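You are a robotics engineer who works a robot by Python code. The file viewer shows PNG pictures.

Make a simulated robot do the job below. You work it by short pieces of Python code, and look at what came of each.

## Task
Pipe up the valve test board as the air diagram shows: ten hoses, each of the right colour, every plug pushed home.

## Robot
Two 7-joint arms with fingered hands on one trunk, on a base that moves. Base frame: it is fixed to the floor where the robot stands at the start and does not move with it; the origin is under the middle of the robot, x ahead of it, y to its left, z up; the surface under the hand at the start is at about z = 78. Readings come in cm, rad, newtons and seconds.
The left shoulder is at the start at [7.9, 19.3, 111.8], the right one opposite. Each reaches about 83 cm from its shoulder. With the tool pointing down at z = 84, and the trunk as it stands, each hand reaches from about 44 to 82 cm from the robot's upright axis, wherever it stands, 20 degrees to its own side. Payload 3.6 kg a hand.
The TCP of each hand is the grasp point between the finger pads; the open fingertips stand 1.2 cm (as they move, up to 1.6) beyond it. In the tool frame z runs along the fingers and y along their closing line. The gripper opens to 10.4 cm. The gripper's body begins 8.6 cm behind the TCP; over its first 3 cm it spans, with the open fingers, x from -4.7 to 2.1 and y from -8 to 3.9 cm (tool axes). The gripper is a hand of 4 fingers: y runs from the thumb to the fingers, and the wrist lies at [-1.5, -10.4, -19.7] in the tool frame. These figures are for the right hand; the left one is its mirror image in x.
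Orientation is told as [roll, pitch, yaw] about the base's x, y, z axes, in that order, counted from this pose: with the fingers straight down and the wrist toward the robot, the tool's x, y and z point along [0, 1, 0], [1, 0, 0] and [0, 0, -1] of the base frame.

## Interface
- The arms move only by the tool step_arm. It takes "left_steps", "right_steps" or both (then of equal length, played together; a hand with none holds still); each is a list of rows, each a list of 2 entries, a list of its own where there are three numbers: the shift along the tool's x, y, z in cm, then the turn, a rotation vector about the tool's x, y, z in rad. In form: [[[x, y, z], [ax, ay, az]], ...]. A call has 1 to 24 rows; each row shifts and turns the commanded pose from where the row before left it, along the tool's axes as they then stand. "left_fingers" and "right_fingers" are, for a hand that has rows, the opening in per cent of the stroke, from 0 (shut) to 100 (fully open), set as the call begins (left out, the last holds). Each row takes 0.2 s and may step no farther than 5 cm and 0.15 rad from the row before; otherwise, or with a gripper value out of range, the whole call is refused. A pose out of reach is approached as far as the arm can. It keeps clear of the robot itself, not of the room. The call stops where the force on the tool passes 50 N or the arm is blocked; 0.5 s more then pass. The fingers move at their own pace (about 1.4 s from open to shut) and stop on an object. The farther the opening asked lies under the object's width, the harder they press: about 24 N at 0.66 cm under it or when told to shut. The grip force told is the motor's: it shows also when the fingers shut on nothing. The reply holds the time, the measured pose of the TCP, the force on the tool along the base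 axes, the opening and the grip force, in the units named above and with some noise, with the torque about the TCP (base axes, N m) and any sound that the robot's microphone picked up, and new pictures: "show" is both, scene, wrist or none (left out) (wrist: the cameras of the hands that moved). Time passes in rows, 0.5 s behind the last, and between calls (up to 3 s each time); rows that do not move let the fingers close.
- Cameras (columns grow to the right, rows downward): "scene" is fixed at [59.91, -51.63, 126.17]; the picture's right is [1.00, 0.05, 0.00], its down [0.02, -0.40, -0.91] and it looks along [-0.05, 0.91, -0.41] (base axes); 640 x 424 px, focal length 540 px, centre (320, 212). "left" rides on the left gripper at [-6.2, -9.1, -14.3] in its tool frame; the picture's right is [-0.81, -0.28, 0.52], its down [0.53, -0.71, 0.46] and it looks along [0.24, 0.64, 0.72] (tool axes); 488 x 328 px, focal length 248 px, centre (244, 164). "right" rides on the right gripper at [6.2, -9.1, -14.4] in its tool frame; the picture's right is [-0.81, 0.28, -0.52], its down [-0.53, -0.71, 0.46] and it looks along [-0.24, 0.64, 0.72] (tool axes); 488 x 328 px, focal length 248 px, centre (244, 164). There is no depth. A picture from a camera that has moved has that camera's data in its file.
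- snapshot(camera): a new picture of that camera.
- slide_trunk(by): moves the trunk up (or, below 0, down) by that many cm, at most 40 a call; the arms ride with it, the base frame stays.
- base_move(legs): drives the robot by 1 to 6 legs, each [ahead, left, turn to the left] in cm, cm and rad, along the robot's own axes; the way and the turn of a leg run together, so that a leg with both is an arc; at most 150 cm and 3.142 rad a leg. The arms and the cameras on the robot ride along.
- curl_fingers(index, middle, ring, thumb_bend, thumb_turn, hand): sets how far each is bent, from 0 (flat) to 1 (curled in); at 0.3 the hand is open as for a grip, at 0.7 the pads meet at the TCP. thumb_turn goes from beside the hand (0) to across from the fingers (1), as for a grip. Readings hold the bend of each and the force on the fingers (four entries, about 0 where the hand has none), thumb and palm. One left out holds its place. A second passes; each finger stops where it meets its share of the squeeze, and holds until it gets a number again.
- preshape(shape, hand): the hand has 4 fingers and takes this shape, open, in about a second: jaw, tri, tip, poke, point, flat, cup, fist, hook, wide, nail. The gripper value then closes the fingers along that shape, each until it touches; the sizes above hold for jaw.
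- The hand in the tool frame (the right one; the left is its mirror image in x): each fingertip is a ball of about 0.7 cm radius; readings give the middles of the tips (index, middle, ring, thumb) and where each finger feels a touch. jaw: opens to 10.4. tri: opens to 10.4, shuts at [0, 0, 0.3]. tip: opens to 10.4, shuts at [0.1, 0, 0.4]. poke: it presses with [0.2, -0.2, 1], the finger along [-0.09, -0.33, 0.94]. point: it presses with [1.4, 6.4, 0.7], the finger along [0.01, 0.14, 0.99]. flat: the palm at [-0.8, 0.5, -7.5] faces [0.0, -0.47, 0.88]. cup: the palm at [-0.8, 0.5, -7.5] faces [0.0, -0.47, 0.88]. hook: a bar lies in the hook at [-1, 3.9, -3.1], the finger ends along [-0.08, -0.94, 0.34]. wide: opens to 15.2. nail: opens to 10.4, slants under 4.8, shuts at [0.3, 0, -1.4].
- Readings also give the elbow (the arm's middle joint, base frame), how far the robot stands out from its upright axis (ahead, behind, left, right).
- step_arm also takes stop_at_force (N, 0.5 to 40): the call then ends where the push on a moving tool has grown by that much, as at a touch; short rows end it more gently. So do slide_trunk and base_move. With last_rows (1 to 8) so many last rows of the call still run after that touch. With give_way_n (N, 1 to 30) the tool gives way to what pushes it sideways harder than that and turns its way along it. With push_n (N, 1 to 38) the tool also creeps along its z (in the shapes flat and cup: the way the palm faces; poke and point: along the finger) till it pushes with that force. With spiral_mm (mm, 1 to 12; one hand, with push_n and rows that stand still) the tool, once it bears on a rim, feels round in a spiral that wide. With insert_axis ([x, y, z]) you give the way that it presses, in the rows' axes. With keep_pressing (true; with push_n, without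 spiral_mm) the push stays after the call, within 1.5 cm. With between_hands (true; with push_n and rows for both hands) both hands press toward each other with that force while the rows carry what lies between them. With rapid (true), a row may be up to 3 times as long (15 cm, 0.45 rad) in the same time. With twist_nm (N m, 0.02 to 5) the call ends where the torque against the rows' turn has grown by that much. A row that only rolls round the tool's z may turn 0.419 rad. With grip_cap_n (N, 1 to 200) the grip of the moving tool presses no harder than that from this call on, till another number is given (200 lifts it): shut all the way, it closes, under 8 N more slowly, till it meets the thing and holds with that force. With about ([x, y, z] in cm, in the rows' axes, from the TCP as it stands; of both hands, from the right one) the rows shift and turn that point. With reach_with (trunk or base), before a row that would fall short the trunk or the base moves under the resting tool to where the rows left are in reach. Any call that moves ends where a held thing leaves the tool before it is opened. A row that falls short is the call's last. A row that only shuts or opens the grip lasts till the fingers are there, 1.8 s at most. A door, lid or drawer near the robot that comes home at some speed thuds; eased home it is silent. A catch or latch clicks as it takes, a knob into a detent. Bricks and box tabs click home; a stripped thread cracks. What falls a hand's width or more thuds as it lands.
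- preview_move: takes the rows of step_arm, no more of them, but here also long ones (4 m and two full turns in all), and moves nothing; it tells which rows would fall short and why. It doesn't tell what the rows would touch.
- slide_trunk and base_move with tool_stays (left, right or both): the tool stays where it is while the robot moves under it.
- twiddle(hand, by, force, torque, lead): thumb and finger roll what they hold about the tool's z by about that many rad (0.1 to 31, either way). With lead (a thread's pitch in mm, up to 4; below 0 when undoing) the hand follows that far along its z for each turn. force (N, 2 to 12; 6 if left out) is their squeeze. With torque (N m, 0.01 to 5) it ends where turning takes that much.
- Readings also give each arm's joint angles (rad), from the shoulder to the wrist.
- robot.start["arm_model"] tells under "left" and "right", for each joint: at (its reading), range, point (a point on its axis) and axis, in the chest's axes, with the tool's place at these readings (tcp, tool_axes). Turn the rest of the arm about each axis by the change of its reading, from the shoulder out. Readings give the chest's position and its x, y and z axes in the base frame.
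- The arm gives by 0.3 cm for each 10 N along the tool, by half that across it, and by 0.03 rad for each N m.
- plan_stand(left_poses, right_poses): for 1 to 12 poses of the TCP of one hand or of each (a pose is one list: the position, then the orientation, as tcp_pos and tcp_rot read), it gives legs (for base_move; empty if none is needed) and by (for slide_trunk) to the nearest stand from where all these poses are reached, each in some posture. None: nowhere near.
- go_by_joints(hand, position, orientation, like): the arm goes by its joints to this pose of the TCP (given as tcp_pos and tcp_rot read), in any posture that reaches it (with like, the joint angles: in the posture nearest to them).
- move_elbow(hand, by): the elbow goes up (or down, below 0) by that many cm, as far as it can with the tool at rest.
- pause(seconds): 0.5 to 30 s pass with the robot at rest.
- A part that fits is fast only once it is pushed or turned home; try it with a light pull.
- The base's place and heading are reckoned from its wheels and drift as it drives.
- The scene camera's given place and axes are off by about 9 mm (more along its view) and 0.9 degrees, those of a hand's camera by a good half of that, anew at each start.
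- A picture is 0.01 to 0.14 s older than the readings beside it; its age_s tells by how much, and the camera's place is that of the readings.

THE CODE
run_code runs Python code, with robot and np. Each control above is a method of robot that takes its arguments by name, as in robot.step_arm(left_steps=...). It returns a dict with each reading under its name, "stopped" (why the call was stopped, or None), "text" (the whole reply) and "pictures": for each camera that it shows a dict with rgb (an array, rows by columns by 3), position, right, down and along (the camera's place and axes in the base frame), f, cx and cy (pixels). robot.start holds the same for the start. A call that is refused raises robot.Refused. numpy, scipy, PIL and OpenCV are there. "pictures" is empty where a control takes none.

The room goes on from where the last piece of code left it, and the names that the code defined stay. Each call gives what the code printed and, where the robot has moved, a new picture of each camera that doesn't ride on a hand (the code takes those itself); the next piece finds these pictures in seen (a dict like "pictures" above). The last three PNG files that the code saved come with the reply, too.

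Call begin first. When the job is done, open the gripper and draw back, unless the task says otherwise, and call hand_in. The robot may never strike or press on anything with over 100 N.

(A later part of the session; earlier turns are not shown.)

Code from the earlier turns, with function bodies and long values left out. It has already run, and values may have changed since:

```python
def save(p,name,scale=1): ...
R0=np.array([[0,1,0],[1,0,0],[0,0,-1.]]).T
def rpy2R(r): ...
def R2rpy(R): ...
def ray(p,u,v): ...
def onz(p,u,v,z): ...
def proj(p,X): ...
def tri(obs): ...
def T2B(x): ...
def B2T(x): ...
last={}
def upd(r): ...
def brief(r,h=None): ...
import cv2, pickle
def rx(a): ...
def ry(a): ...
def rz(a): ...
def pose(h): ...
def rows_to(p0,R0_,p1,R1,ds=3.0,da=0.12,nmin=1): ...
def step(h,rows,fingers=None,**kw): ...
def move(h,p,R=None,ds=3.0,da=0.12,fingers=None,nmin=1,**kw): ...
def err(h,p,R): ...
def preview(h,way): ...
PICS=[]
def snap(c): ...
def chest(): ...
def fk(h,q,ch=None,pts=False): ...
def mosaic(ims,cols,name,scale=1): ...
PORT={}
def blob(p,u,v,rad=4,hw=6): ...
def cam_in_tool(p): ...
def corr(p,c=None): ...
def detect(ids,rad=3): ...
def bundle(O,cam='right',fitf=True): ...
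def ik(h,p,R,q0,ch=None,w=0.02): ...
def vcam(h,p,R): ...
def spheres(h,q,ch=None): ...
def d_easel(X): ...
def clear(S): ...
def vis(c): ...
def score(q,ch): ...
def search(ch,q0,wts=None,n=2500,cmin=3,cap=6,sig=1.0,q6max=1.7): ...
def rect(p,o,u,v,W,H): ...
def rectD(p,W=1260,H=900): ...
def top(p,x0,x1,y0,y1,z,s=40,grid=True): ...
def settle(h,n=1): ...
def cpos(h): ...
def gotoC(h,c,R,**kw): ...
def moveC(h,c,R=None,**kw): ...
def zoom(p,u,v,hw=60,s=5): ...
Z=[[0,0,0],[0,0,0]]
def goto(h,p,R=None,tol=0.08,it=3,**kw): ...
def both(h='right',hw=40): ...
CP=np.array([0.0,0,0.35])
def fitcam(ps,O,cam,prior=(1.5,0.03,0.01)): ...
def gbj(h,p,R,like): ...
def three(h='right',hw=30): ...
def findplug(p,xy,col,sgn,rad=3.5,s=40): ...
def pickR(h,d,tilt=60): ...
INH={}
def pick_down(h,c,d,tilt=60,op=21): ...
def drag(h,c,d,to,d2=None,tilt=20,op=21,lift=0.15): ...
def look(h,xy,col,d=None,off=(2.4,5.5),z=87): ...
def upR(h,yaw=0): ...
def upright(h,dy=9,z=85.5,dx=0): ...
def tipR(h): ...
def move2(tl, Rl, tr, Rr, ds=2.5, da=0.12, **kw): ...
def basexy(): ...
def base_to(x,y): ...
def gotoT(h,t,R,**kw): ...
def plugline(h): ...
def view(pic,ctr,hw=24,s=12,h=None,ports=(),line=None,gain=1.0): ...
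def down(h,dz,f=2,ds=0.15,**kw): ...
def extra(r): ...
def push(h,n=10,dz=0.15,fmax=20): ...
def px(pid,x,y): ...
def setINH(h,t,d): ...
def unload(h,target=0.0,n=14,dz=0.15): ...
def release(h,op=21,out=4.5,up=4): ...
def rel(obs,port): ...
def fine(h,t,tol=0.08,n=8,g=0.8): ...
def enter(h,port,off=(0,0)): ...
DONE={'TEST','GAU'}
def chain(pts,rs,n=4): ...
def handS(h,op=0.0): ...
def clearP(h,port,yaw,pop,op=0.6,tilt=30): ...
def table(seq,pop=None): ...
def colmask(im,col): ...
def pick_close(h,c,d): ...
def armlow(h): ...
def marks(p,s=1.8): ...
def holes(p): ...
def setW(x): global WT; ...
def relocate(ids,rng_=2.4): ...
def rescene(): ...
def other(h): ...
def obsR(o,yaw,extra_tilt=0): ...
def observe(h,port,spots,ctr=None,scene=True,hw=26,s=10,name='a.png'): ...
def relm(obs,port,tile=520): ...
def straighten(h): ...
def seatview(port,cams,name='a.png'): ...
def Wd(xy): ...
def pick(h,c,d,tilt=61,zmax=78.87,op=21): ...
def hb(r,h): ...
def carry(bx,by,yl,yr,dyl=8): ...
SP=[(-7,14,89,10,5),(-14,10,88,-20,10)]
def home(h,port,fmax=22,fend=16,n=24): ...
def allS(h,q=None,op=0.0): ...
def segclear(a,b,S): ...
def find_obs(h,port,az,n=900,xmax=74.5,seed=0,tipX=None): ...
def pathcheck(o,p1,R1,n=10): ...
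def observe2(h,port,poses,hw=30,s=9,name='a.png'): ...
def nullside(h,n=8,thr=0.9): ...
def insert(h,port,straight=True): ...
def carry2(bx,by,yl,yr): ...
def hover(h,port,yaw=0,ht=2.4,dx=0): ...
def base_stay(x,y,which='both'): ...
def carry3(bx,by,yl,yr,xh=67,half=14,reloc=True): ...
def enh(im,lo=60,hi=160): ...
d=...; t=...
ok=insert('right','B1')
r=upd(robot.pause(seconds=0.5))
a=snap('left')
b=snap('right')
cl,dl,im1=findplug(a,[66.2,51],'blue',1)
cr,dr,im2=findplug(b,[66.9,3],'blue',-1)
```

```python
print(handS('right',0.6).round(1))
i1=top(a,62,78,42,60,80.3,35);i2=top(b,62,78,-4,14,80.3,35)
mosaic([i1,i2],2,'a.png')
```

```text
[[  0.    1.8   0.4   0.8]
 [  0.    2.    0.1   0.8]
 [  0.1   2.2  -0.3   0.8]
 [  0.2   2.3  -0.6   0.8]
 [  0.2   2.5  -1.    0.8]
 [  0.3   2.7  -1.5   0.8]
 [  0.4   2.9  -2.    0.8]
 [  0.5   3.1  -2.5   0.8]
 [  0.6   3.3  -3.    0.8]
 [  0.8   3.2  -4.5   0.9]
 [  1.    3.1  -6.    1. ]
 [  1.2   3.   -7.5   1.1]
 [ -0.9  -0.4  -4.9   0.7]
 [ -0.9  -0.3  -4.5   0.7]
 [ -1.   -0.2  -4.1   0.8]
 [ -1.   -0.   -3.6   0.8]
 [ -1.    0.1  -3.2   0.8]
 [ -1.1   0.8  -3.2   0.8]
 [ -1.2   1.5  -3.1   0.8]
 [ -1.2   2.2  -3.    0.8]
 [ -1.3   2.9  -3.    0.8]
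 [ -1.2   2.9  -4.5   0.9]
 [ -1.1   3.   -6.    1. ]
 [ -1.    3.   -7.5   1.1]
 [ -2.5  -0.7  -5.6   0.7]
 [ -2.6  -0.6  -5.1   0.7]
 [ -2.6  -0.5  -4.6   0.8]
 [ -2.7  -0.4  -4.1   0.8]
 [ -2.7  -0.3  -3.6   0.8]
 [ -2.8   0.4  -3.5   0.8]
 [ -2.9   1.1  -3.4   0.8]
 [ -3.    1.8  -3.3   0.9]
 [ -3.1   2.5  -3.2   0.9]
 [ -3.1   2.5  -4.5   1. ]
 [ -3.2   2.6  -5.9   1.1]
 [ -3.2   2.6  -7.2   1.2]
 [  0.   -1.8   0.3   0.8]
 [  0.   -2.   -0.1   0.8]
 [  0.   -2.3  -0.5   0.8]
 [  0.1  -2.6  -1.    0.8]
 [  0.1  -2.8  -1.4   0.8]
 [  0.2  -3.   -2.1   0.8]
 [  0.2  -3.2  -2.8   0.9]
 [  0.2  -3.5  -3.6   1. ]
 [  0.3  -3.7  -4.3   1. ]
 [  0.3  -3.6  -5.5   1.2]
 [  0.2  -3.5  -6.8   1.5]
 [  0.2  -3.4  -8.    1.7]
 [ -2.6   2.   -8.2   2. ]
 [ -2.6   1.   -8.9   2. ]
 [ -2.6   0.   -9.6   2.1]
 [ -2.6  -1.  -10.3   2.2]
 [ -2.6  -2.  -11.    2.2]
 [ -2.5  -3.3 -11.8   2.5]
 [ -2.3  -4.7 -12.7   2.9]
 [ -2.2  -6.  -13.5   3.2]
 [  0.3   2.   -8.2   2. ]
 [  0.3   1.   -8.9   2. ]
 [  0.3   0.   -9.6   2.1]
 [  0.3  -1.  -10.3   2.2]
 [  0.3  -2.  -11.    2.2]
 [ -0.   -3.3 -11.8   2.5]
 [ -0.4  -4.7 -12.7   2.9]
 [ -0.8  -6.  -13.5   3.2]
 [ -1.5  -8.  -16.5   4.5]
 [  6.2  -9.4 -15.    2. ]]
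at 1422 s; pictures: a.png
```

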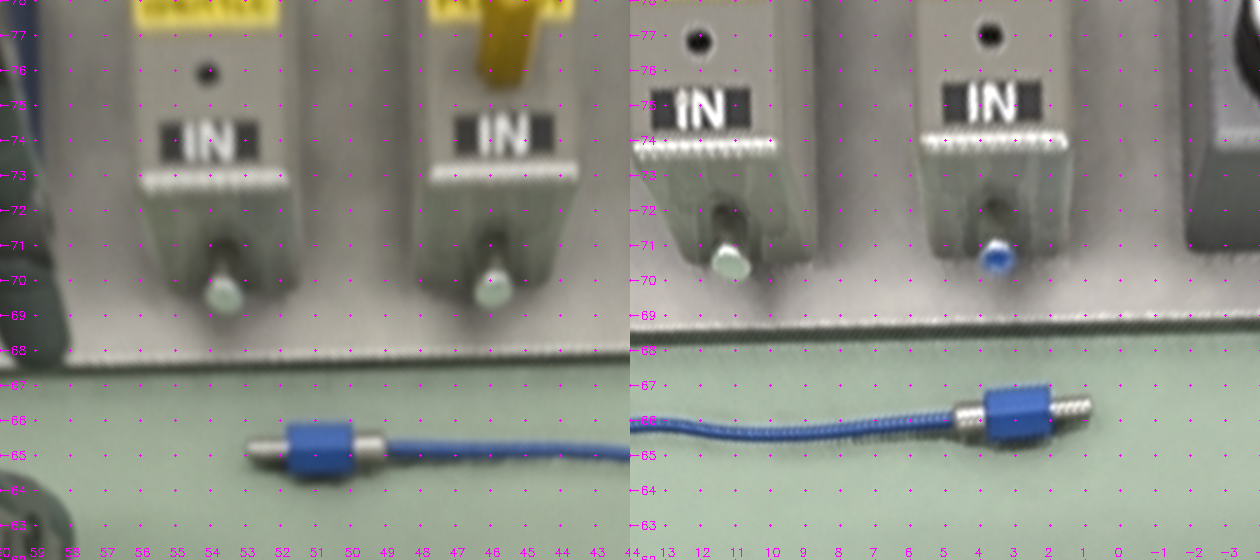

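```python
def obstclear(h,C,R,op=0.35):
    S=handS(h,op);X=(S[:,:3]-CP)@R.T+C;m=9
    for n in ('SHI','PUI','SLI','GRI'):
        P_=PORT[n]
        # block box and rod
        lo=np.array([P_[0]-2.6,P_[1]-2.0,78]);hi=np.array([P_[0]+8,P_[1]+2.0,82.7])
        m=min(m,(np.linalg.norm(np.maximum(np.maximum(lo-X,X-hi),0),axis=1)-S[:,3]).min())
        lo=np.array([P_[0]-4.1,P_[1]-.5,80]);hi=np.array([P_[0],P_[1]+.5,81])
        m=min(m,(np.linalg.norm(np.maximum(np.maximum(lo-X,X-hi),0),axis=1)-S[:,3]).min())
    return m
for h,c,d in (('right',cr,dr),('left',cl,dl)):
    for tilt in (-15,-5,5,20):
        print(h,tilt,[round(obstclear(h,np.r_[c+o*d,78.7],pickR(h,d,tilt)),2) for o in (-.3,0,.3)])
for h,c,d in (('right',np.array([64,2.9]),np.array([0,-1.])),('left',np.array([63,50.9]),np.array([0,1.]))):
    print(h,obstclear(h,np.r_[c-.4*d,78.7],pickR(h,d,61),.6))
```

```text
right -15 [np.float64(-0.29), np.float64(-0.16), np.float64(0.06)]
right -5 [np.float64(-0.28), np.float64(-0.3), np.float64(-0.23)]
right 5 [np.float64(-0.25), np.float64(-0.28), np.float64(-0.3)]
right 20 [np.float64(-0.16), np.float64(-0.33), np.float64(-0.41)]
left -15 [np.float64(-0.08), np.float64(-0.18), np.float64(-0.18)]
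left -5 [np.float64(0.31), np.float64(0.29), np.float64(0.17)]
left 5 [np.float64(0.77), np.float64(0.77), np.float64(0.63)]
left 20 [np.float64(0.71), np.float64(0.77), np.float64(0.88)]
right 2.1437310041882522
left 2.2604229900057398
at 1422 s; pictures: none, as the robot has not moved
```

```python
print(obstclear('right',np.r_[cr+.5*dr,78.7],pickR('right',dr,-22)))
drag('right',cr+.6*dr,dr,np.array([63.9,2.4]),np.array([0,-1.]),tilt=-22,op=17)
r=moveC('right',[62,0,86],R0)
drag('left',cl,dl,np.array([63.2,50.8]),np.array([0,1.]),tilt=15,op=18)
cl,dl,im1=look('left',[63.2,50.8],'blue');cr,dr,im2=look('right',[63.9,3],'blue')
mosaic([im1,im2],2,'a.png')
mosaic([PICS[-2]['rgb'],PICS[-1]['rgb']],2,'b.png')
```

```text
0.47857732172576517
STOPPED stopped in row 11 (right hand): the force on the tool changed by as much as was asked; the commanded pose now lies on the row's line, as far along as the tool got
r C=[67.33  2.42 78.96] F=[ 0.31  0.44 -0.2 ] gf=0.1 tips=[0.05, 1.56, 0.43],[0.04, -1.69, 0.28] touch=None stopped in row 11 (right hand): the force on the tool changed by as mu 
r C=[67.34  2.41 79.01] F=[-0.29  0.07  2.1 ] gf=4.9 tips=[0.1, 1.02, 0.4],[-0.02, -1.21, 0.25] touch=[[-0.01, 0.68, 0.69], None, None, [0.04, -0.69, 0.57]]  
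r C=[63.85  2.61 79.05] F=[0.82 0.01 0.  ] gf=4.7 tips=[0.13, 1.06, 0.51],[-0.02, -1.21, 0.25] touch=[[0.01, 0.67, 0.72], None, None, [0.03, -0.56, 0.63]]  
STOPPED stopped in row 11 (left hand): the force on the tool changed by as much as was asked; the commanded pose now lies on the row's line, as far along as the tool got
l C=[66.27 50.79 78.94] F=[-0.3   0.89  0.5 ] gf=0.0 tips=[-0.04, 1.59, 0.4],[-0.02, -1.7, 0.35] touch=[[-0.36, 1.73, 1.14], None, None, None] stopped in row 11 (left hand): the force on the tool changed by as muc 
l C=[66.28 50.81 78.98] F=[ 0.64 -0.77  0.9 ] gf=4.2 tips=[-0.07, 1.1, 0.41],[-0.01, -1.29, 0.28] touch=[[-0.13, 0.7, 0.76], None, None, [-0.04, -0.79, 0.68]]  
l C=[63.11 50.75 79.1 ] F=[-0.38 -0.73  0.1 ] gf=5.3 tips=[-0.07, 1.1, 0.41],[0.05, -1.27, 0.32] touch=[[-0.1, 0.74, 0.65], None, None, [-0.14, -0.77, 0.63]]  
left blue [62.85 50.87] [-0.05  1.  ]
right blue [64.    2.97] [-0.05 -1.  ]
at 1458 s; pictures: scene, a.png, b.png
```

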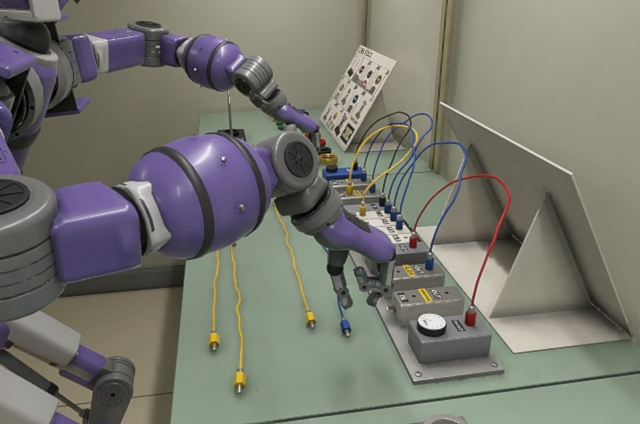

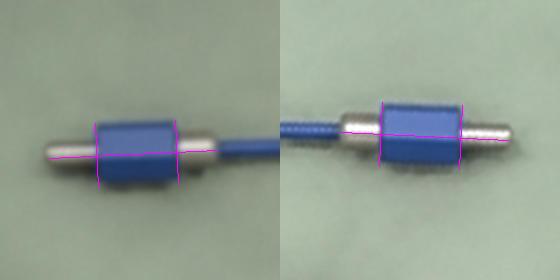

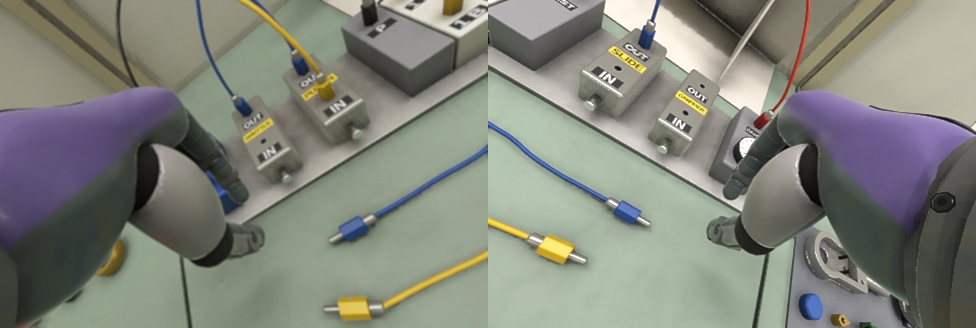

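```python
i1=pick('right',cr,dr)
upright('right',dy=6.5)
cl2,dl2,im1=findplug(snap('left'),cl,'blue',1);print(cl2,dl2)
b=snap('right')
mosaic([cv2.resize(i1[0],(328,328)),cv2.resize(im1,(328,328)),b['rgb']],3,'a.png')
```

```text
arm low 89.25075402965092 [1.901, 0.522, -1.827, 1.756, 0.37, -2.012, 0.927]
STOPPED stopped in row 12 (right hand): the force on the tool changed by as much as was asked; the commanded pose now lies on the row's line, as far along as the tool got
r C=[64.06  3.46 78.67] F=[ 0.29 -0.07  1.3 ] gf=0.1 tips=[0.04, 1.76, 0.39],[-0.16, -1.94, 0.33] touch=[[0.41, 1.91, 1.21], None, None, [0.41, -2.17, 1.03]] stopped in row 12 (right hand): the force on the tool changed by as mu 
target [64.02  3.37]
r C=[64.1   3.43 78.72] F=[0.99 0.28 3.8 ] gf=6.4 tips=[0.09, 1.19, 0.46],[-0.02, -1.38, 0.24] touch=[[0.11, 0.91, 0.54], None, None, [0.11, -0.77, 0.37]]  
r C=[64.07  3.39 79.53] F=[-0.17 -0.27  0.3 ] gf=3.0 tips=[0.1, 1.25, 0.41],[0.01, -1.39, 0.28] touch=[[-0.02, 0.77, 0.49], None, None, [0.25, -0.75, 0.57]]  
r C=[64.07  3.4  79.51] F=[-0.78  0.6  -0.4 ] gf=5.6 tips=[0.21, 1.13, 0.5],[0.1, -1.34, 0.41] touch=[[0.03, 0.62, 0.49], None, None, [0.24, -0.8, 0.4]]  
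r C=[64.04  9.96 85.27] F=[-0.17  0.14  0.2 ] gf=5.7 tips=[0.21, 1.13, 0.5],[-0.03, -1.29, 0.23] touch=[[0.04, 0.6, 0.44], None, None, [0.09, -0.8, 0.41]]  
[62.84 51.76] [-0.11  0.99]
at 1478 s; pictures: scene, a.png
```

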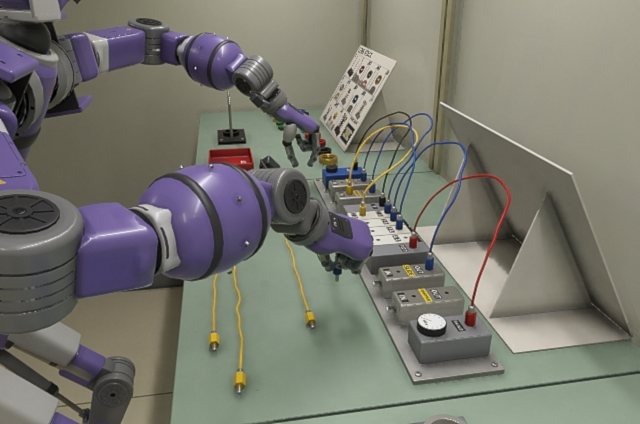

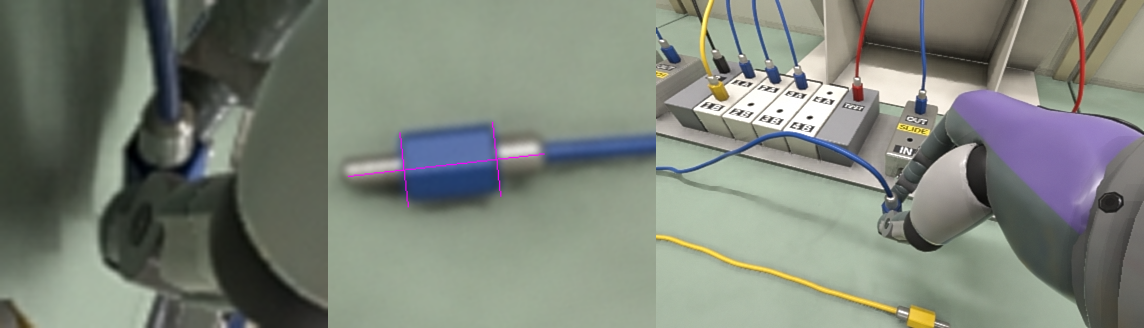

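```python
print(obstclear('left',np.r_[cl2-.4*dl2,78.7],pickR('left',dl2,61),.6))
i1=pick('left',cl2,dl2)
upright('left',dy=8,z=87)
a=snap('left');b=snap('right')
mosaic([cv2.resize(i1[0],(328,328)),a['rgb'],b['rgb']],3,'a.png')
```

```text
1.7446985644604627
arm low 89.66388265089473 [2.142, 0.379, -2.164, 1.723, 0.695, -1.878, 1.182]
STOPPED stopped in row 12 (left hand): the force on the tool changed by as much as was asked; the commanded pose now lies on the row's line, as far along as the tool got
l C=[62.87 51.36 78.7 ] F=[-0.34  0.29  1.4 ] gf=0.1 tips=[0.06, 1.61, 0.3],[0.01, -1.9, 0.27] touch=[[-0.34, 1.9, 1.24], None, None, None] stopped in row 12 (left hand): the force on the tool changed by as muc 
target [62.89 51.36]
l C=[62.9  51.36 78.71] F=[ 1.12 -0.06  1.9 ] gf=4.4 tips=[0.04, 1.42, 0.46],[-0.04, -1.17, 0.21] touch=[[-0.07, 1.15, 0.64], None, None, [-0.1, -0.65, 0.27]]  
l C=[62.76 51.36 79.68] F=[ 0.93 -0.84  0.  ] gf=3.2 tips=[0.04, 1.42, 0.46],[0.01, -1.15, 0.3] touch=[[0.01, 0.89, 0.37], None, None, [-0.2, -0.57, 0.31]]  
l C=[62.76 51.36 79.7 ] F=[ 0.07  0.29 -0.2 ] gf=5.0 tips=[0.04, 1.42, 0.46],[0.01, -1.15, 0.3] touch=[[0.04, 0.9, 0.4], None, None, [-0.19, -0.62, 0.43]]  
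l C=[62.62 43.34 87.05] F=[ 1.   -0.55  0.4 ] gf=5.1 tips=[-0.05, 1.32, 0.4],[0.01, -1.15, 0.3] touch=[[0.03, 0.78, 0.31], None, None, [-0.17, -0.53, 0.37]]
at 1495 s; pictures: scene, a.png
```

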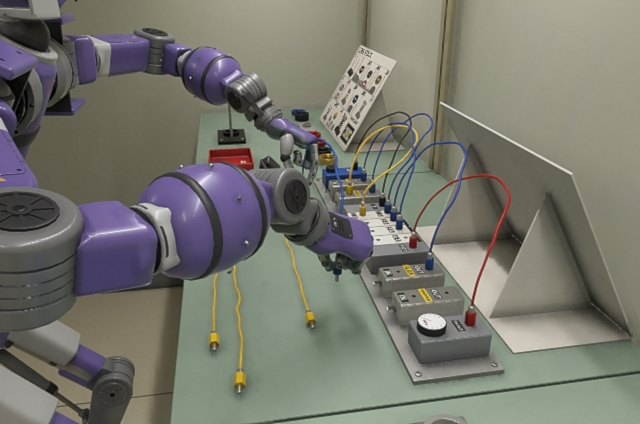

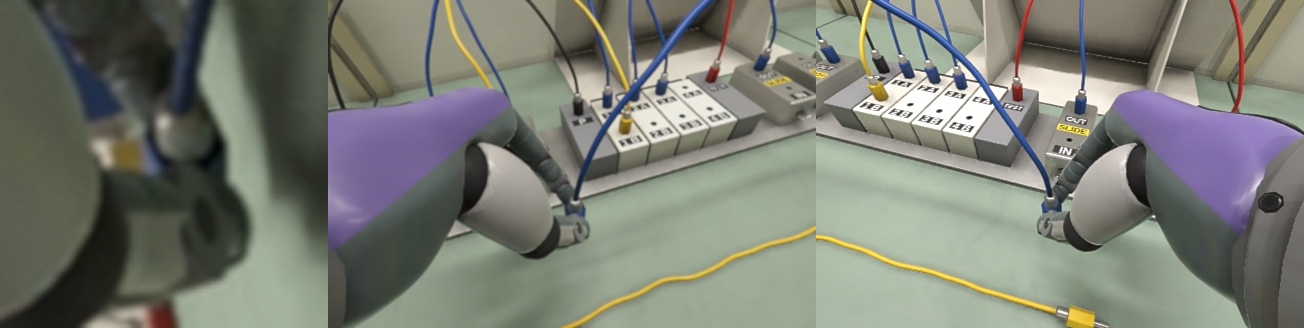

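```python
carry3(11.5,13,27,1,xh=67)
print(clearP('right','GRI',-30,DONE),clearP('right','GRI',-20,DONE),clearP('left','A4',-97,DONE|{'GRI'}))
```

```text
base [11.78 12.5 ] 1.5114942324275693 None
l C=[67.14 27.15 89.72] F=[0.24 0.15 0.3 ] gf=5.7 tips=[-0.11, 1.41, 0.35],[0.03, -1.09, 0.22] touch=[[-0.03, 0.94, 0.36], None, None, [-0.24, -0.47, 0.34]]  
r C=[67.18  0.93 89.86] F=[0.09 0.39 0.3 ] gf=5.1 tips=[0.06, 1.03, 0.43],[0.02, -1.3, 0.32] touch=[[0.01, 0.61, 0.45], None, None, [0.15, -0.82, 0.43]]  
world shift [0.85 1.62 0.01 1.22] score 9.2 10 rms 0.28
(np.float64(4.759690652388831), np.float64(4.544983079613571)) (np.float64(4.0437965391542505), np.float64(3.746942215226602)) (np.float64(-0.043061040941715256), np.float64(0.05806653105760495))
at 1501 s; pictures: scene, b.png
```

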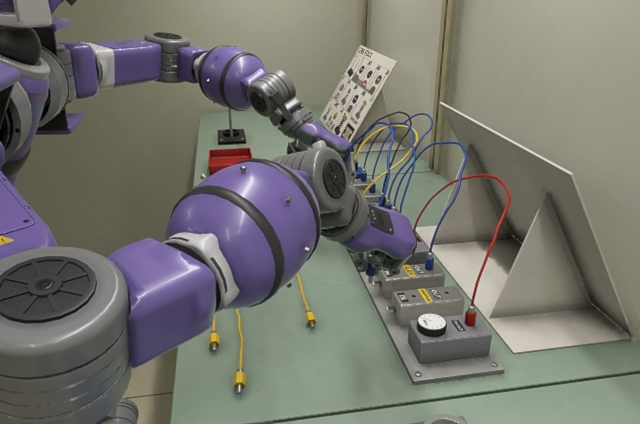

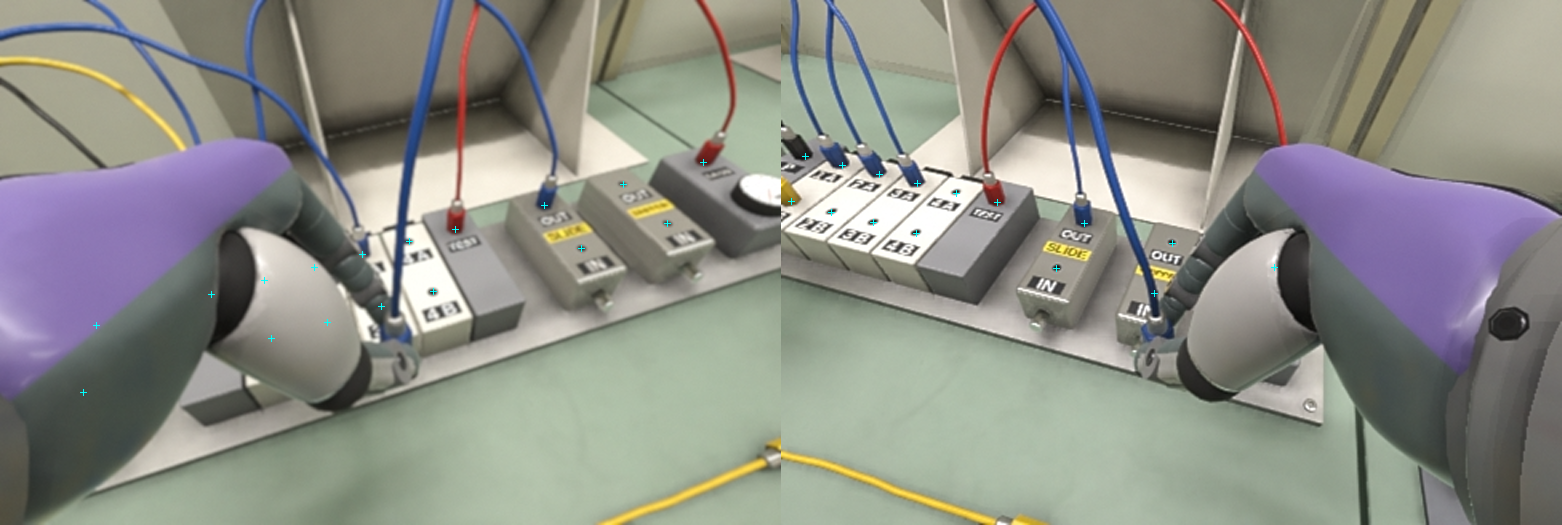

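```python
rescene()
hover('right','GRI',yaw=-20,ht=1.6)
ims=observe('right','GRI',SP,hw=30,s=9)
print([p['id'] for p in PICS[-3:]])
```

```text
r C=[74.58  3.34 86.88] F=[ 0.49 -0.53  0.7 ] gf=5.7 tips=[0.13, 1.03, 0.44],[0.02, -1.3, 0.32] touch=[[-0.05, 0.58, 0.39], None, None, [0.15, -0.72, 0.37]]  
tile 540 pred [0.13 0.09 1.49]
[336, 337, 338]
at 1512 s; pictures: scene, a.png
```

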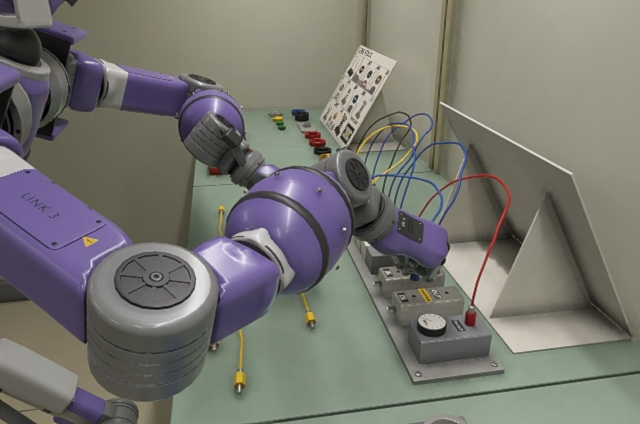

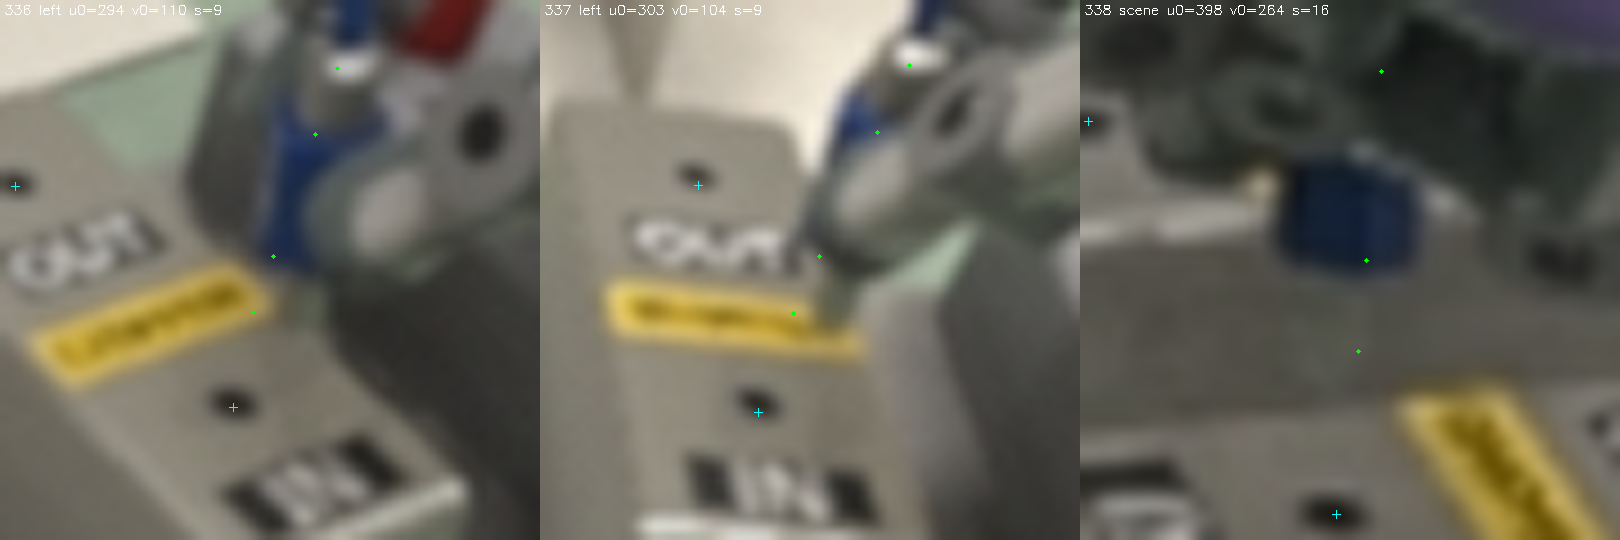

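```python
t,d=relm({336:((233,403),(300,315),(350,65)),337:((758,404),(832,315),(920,52)),338:((1333,513),(1338,365),(1352,170))},'GRI',540)
setINH('right',t,d)
R=straighten('right');print(np.degrees(R2rpy(R)))
r=gotoT('right',PORT['GRI']+[0.15,0.1,1.6],R,tol=.15,it=1);hb(r,'right')
ims=observe('right','GRI',SP[::-1],hw=30,s=9)
print([p['id'] for p in PICS[-3:]])
```

```text
tip-port [-0.22 -0.33  1.82] [array([-0.3, -0.6]), array([0. , 0.4]), array([-0.2,  0. ])] dir [-0.04 -0.11 -0.99]
INH right (array([-1.66, -0.19,  2.51]), array([-0.58, -0.  ,  0.81]))
[ 35.65  -0.09 -19.75]
r C=[74.82  3.43 87.03] F=[-0.63  0.36  0.  ] gf=5.2 tips=[0.09, 1.08, 0.56],[0.02, -1.3, 0.32] touch=[[-0.02, 0.61, 0.43], None, None, [0.11, -0.71, 0.44]]  
tile 540 pred [0.09 0.02 1.68]
[339, 340, 341]
at 1515 s; pictures: scene, a.png
```

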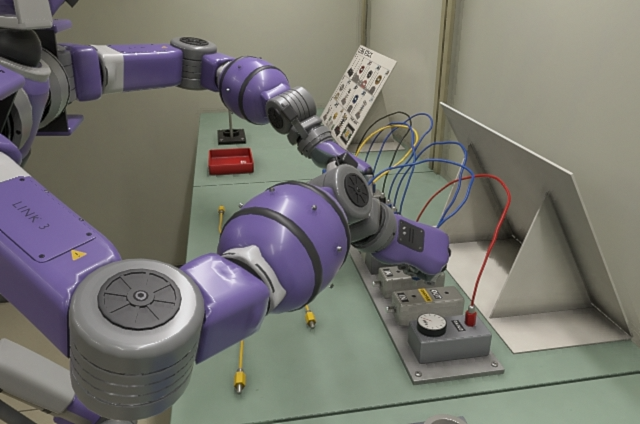

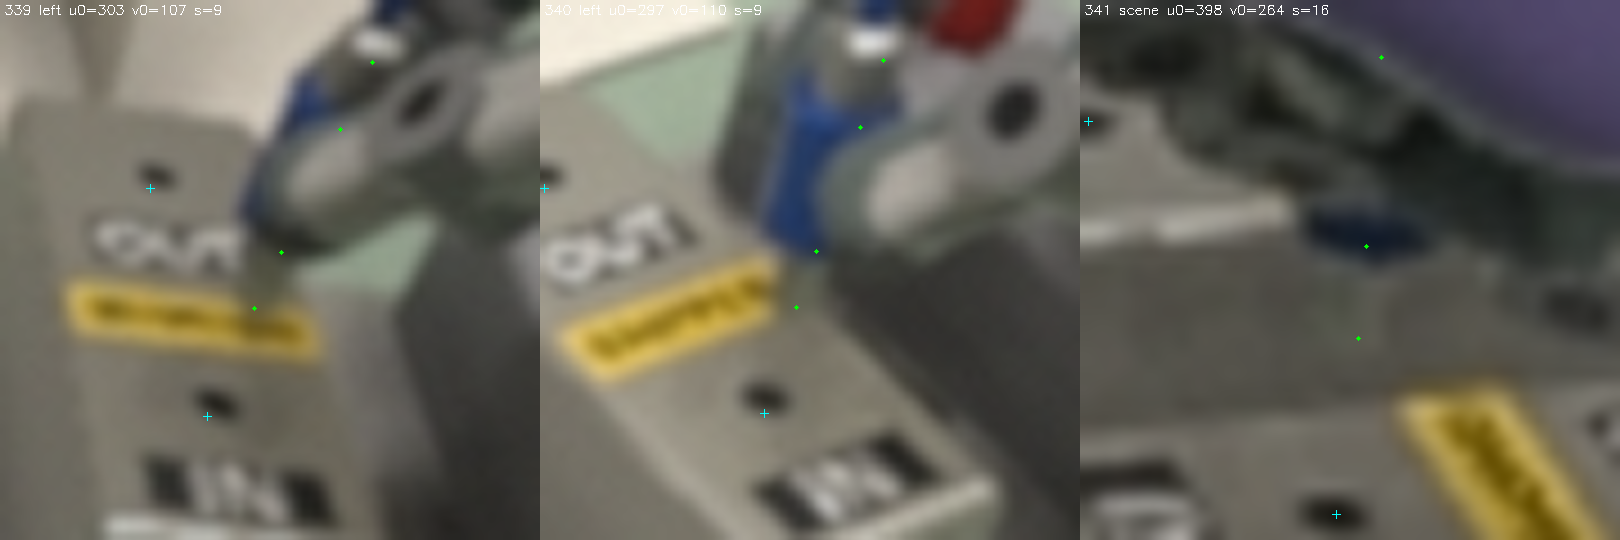

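```python
t,d=relm({339:((216,405),(258,297),(378,42)),340:((765,398),(797,293),(875,42)),341:((1333,513),(1357,328),None)},'GRI',540)
setINH('right',t,d)
ok=insert('right','GRI');print(ok)
a=snap('left');mosaic([view(a,PORT['GRI']+[0,0,1.5],30,9)],1,'a.png')
```

```text
tip-port [0.09 0.07 1.94] [array([ 0.2, -0.1]), array([-0.3, -0.1]), array([-0.2,  0.1])] dir [-0.05  0.01 -1.  ]
INH right (array([-1.59, -0.22,  2.51]), array([-0.58, -0.06,  0.81]))
fine 1 [ 0.04  0.02 -0.02]
fine 5 [ 0.06 -0.03  0.08]
r C=[74.65  3.33 85.29] F=[-0.24 -0.15  1.8 ] gf=5.4 tips=[0.17, 0.96, 0.53],[0.15, -1.34, 0.25] touch=[[0.1, 0.52, 0.38], None, None, [0.24, -0.74, 0.41]] stopped in row 6 (right hand): the force on the tool changed by as muc 
tip [ 0.09 -0.08 -0.02]
NOT IN -0.019288954700982686
False
at 1522 s; pictures: scene, a.png
```

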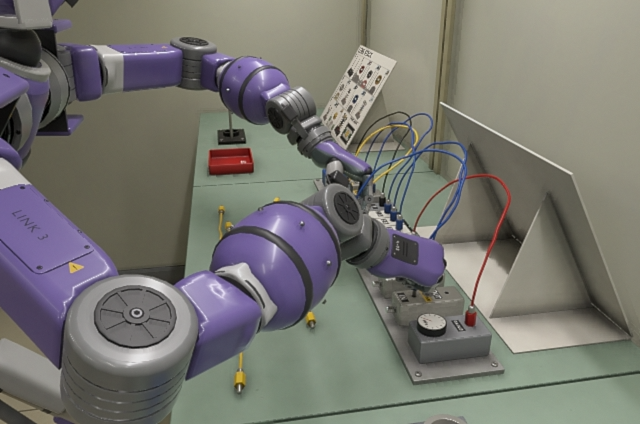

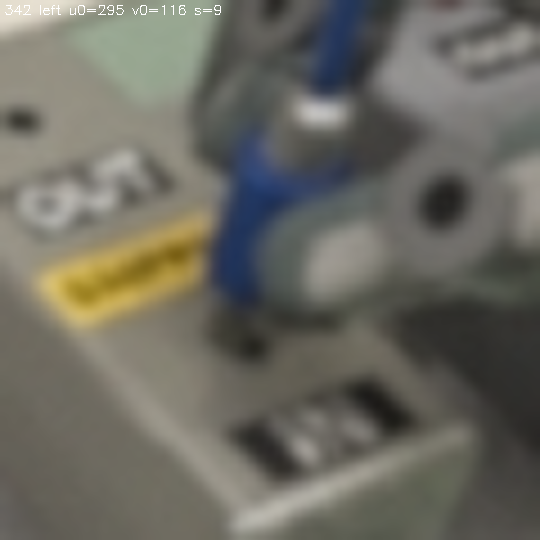

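```python
r=step('right',[Z]*3);hb(r,'right')
ims=observe('right','GRI',SP,hw=18,s=15,ctr=PORT['GRI']+[0,0,.6])
mosaic(ims+[enh(i,20,140) for i in ims],3,'a.png')
print([p['id'] for p in PICS[-3:]])
```

```text
r C=[74.51  3.45 85.27] F=[0.14 0.58 0.  ] gf=5.2 tips=[0.17, 0.96, 0.53],[0.15, -1.34, 0.25] touch=[[0.09, 0.6, 0.36], None, None, [0.2, -0.7, 0.42]]  
tile 540 pred [-0.05  0.06 -0.04]
[343, 344, 345]
at 1526 s; pictures: scene, a.png
```

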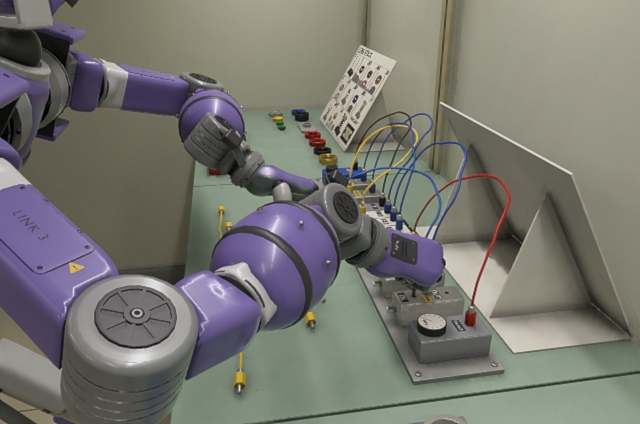

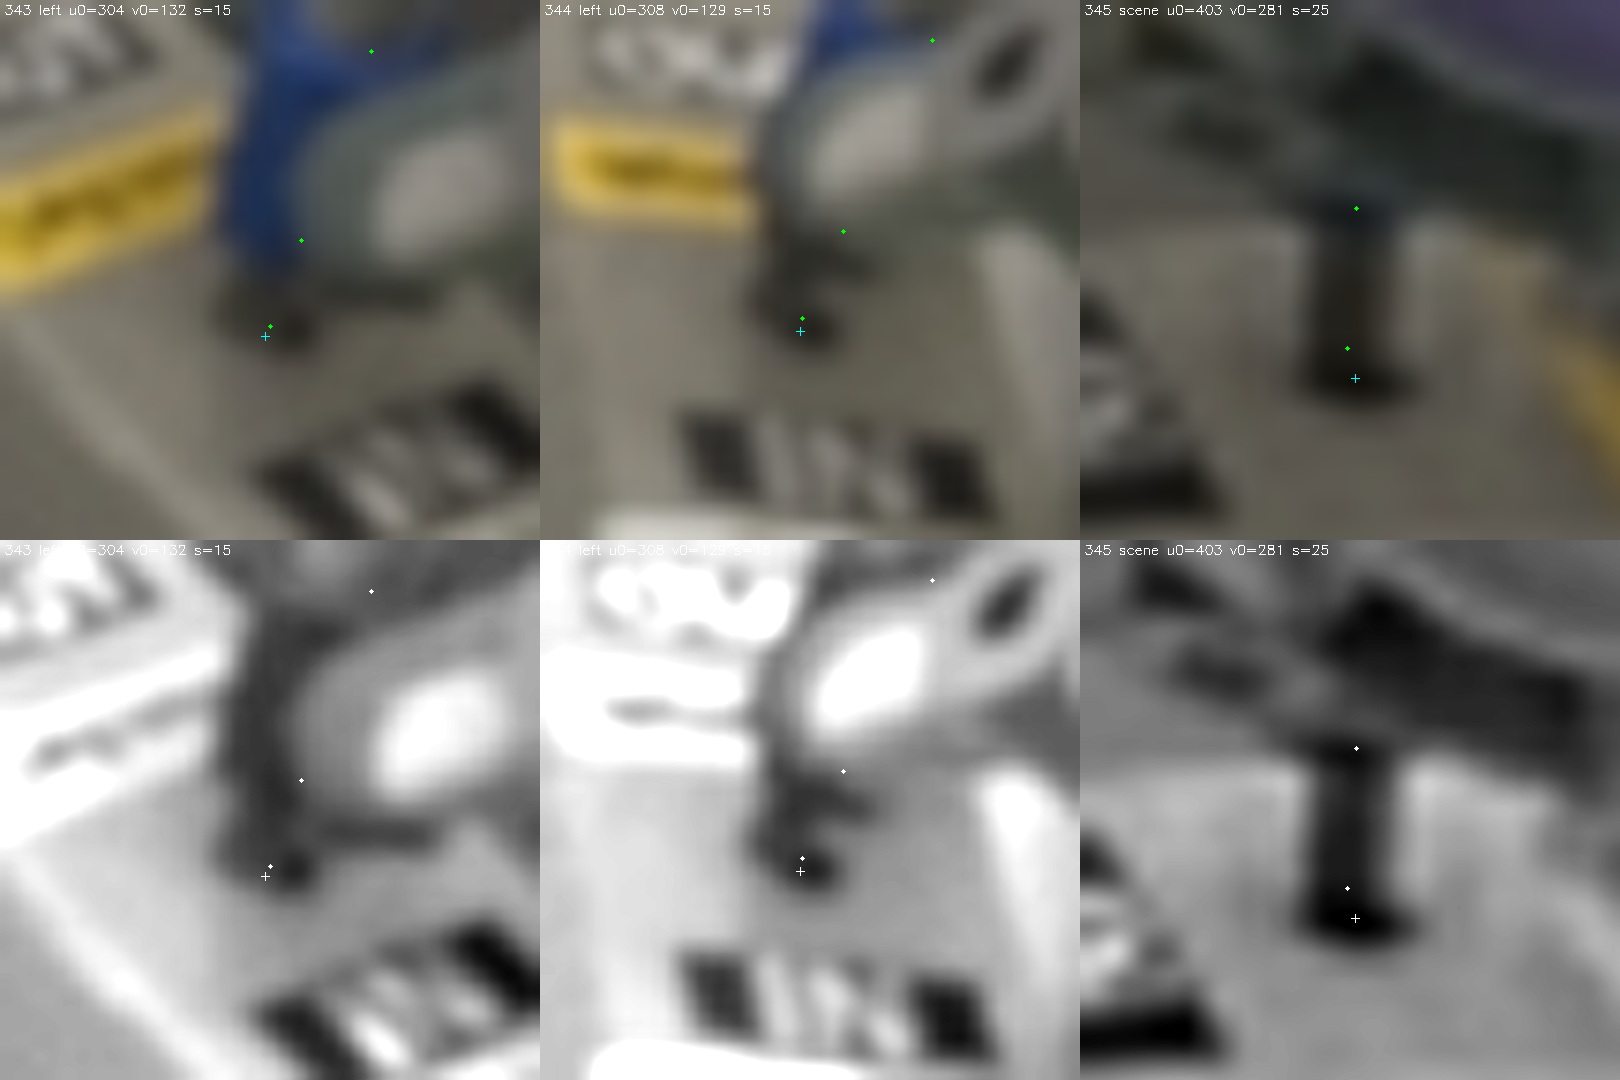

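```python
t0,d0=plugline('right')
setINH('right',t0-0.22*d0+[0,0.14,0],d0)
ok=insert('right','GRI');print(ok)
a=snap('left');mosaic([view(a,PORT['GRI']+[0,0,1.5],30,9)],1,'a.png')
```

```text
INH right (array([-1.48, -0.27,  2.59]), array([-0.58, -0.06,  0.81]))
fine 0 [-0.02 -0.01  0.18]
fine 2 [-0.   -0.03  0.07]
r C=[74.44  3.24 84.84] F=[-0.17  0.14 -0.7 ] gf=6.8 tips=[0.08, 1.1, 0.37],[0.15, -1.26, 0.21] touch=[[0.13, 0.54, 0.31], None, None, [0.25, -0.67, 0.2]] stopped in row 7 (right hand): the force on the tool changed by as muc 
tip [-0.15 -0.02 -0.47]
-0.48:1 -0.59:4 -0.88:3 -0.88:4 -0.96:7 -0.92:8 -0.96:10 -1.07:10 -1.46:8['heard: snap'] -1.40:11 -1.42:13 -1.45:16
end [-0.07  0.11 -1.45] [-1.95 -1.28 16.1 ] [24.2, 0.1, 0.0, 0.0, 26.4, 0.0] [[0.08, 0.6, 0.41], None, None, [0.1, -0.62, 0.32]]
unloaded [74.46  3.4  84.03] [ 0.53  2.65 -0.2 ] 23.7 []
unloaded [74.62  3.24 84.13] [ 0.06  1.12 -4.4 ] 23.6 []
True
at 1546 s; pictures: scene, a.png
```

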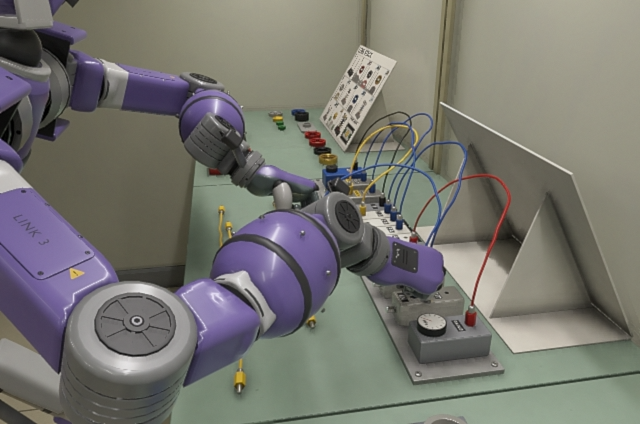

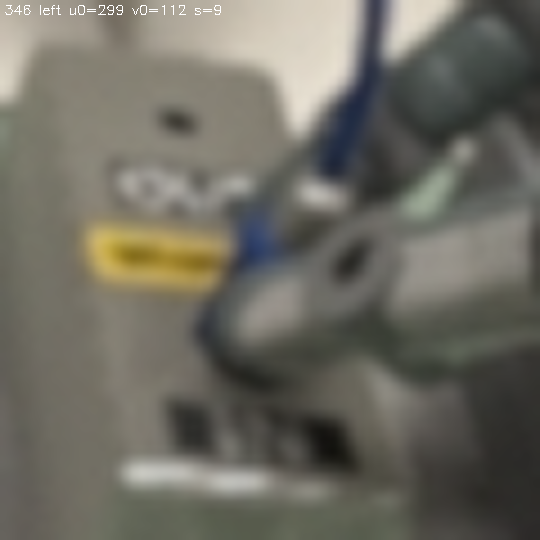

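```python
release('right',op=21)
r=moveC('right',[63,-4,89],ds=1.5,stop_at_force=5);hb(r,'right')
for y in (-70,-80,-85,-90,-97,-105,-112):
    print(y,np.round(clearP('left','A4',y,DONE,op=0.05),2),np.round(clearP('left','A4',y,DONE,op=0.35),2))
print(INH,cpos('left'))
a=snap('left');mosaic([a['rgb']],1,'a.png')
```

```text
r C=[72.93 -0.92 88.22] F=[ 0.87  0.2  -0.3 ] gf=0.0 tips=[0.01, 1.78, 0.45],[0.02, -1.88, 0.33] touch=None  
r C=[62.97 -3.93 89.01] F=[ 0.06 -1.04  0.1 ] gf=0.2 tips=[0.01, 1.78, 0.45],[0.02, -1.88, 0.33] touch=None  
-70 [ 0.06 -0.47] [-0.15 -0.62]
-80 [ 0.12 -0.18] [-0.12 -0.35]
-85 [0.22 0.05] [-0.01 -0.09]
-90 [0.37 0.31] [0.16 0.19]
-97 [0.33 0.36] [0.12 0.22]
-105 [ 0.08 -0.1 ] [-0.16 -0.23]
-112 [-0.04 -0.52] [-0.26 -0.66]
{'left': (array([1.2 , 0.01, 2.83]), array([0.48, 0.  , 0.87]))} [60.44 13.34 87.85]
at 1556 s; pictures: scene, a.png
```

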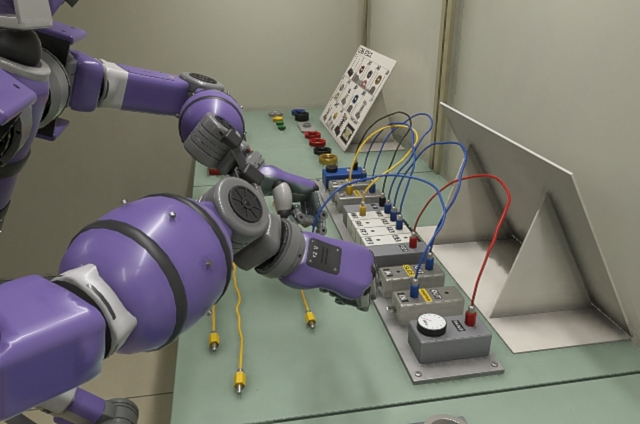

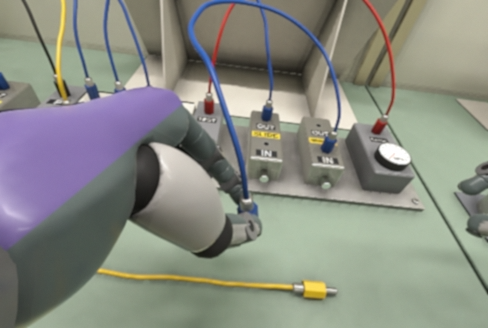

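```python
r=moveC('right',[60,-6,90],R0)
r=moveC('left',[66,22,92],upR('left',50));hb(r,'left')
r=moveC('left',[68,PORT['A4'][1],91],upR('left',94));hb(r,'left');print(last['left_joint angles'])
hover('left','A4',yaw=-94,dx=-2,ht=2)
print(last['left_joint angles'])
O1=find_obs('left','A4',30);O2=find_obs('left','A4',70)
a=snap('left');mosaic([marks(a,1.6)],1,'a.png')
```

```text
l C=[65.96 21.91 92.04] F=[0.12 0.07 0.1 ] gf=5.5 tips=[-0.08, 1.32, 0.35],[-0.02, -1.12, 0.27] touch=[[-0.01, 0.78, 0.33], None, None, [-0.09, -0.56, 0.3]]  
l C=[68.05 22.64 91.12] F=[-1.06 -0.57 -0.4 ] gf=5.6 tips=[-0.08, 1.32, 0.35],[-0.02, -1.12, 0.27] touch=[[0.04, 0.79, 0.28], None, None, [-0.06, -0.46, 0.27]]  ['left hand out of reach, approached as far as the arm can: row 7 (row 7: joint 6, 7 at its end (1 is at the shoulder); short by 0.2 cm and 0.122 rad)']
[2.117, 0.337, -1.684, 1.777, 0.956, -2.019, 3.011]
l C=[77.24 22.73 87.42] F=[ 0.39 -0.51  0.1 ] gf=5.4 tips=[-0.08, 1.32, 0.35],[-0.02, -1.12, 0.27] touch=[[0.0, 0.75, 0.3], None, None, [-0.11, -0.53, 0.3]]  
[2.035, 0.147, -1.707, 1.211, 0.86, -1.817, 2.831]
obs -3.9 pen 0.0 dist 22.0 az 30 el 29 tcp [63.91 21.55 87.61] rpy [131.  80.  39.] cl 2.9
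obs -4.4 pen 0.0 dist 27.5 az 70 el 29 tcp [64.57 10.56 83.57] rpy [13. -5. -8.] cl 2.8
at 1568 s; pictures: scene, a.png
```

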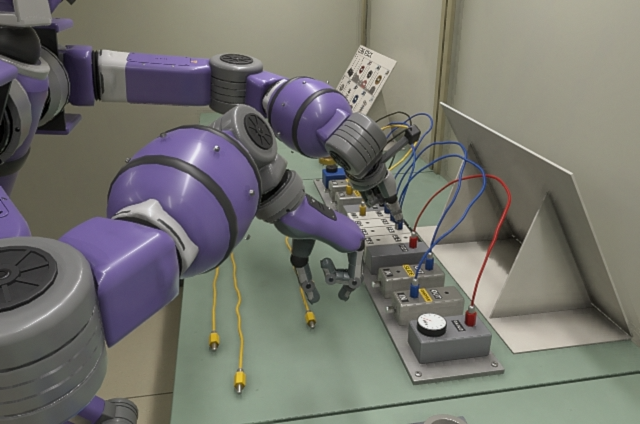

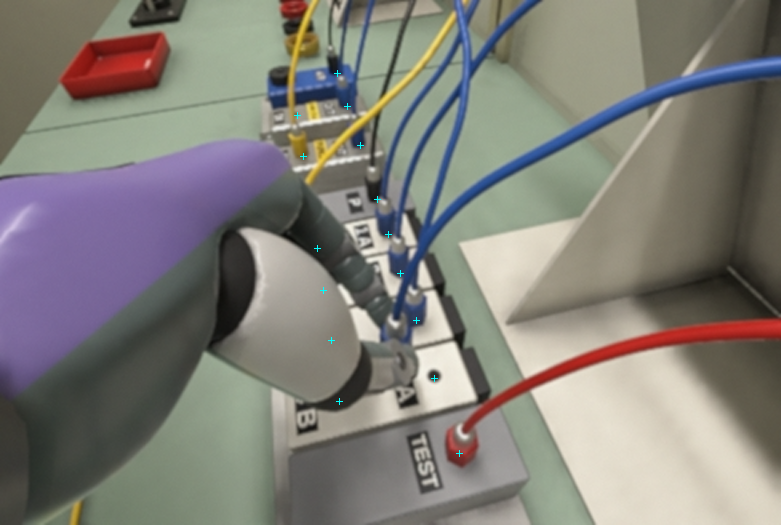

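```python
observe2('left','A4',[(np.array([62,7,86.]),rx(35)@R0),O2[:2]])
print([p['id'] for p in PICS[-3:]])
```

```text
path [7.3 5.3 0. ]
path [3.  2.8 0. ]
pred [-1.85 -0.02  1.96]
[349, 350, 351]
at 1577 s; pictures: scene, a.png
```

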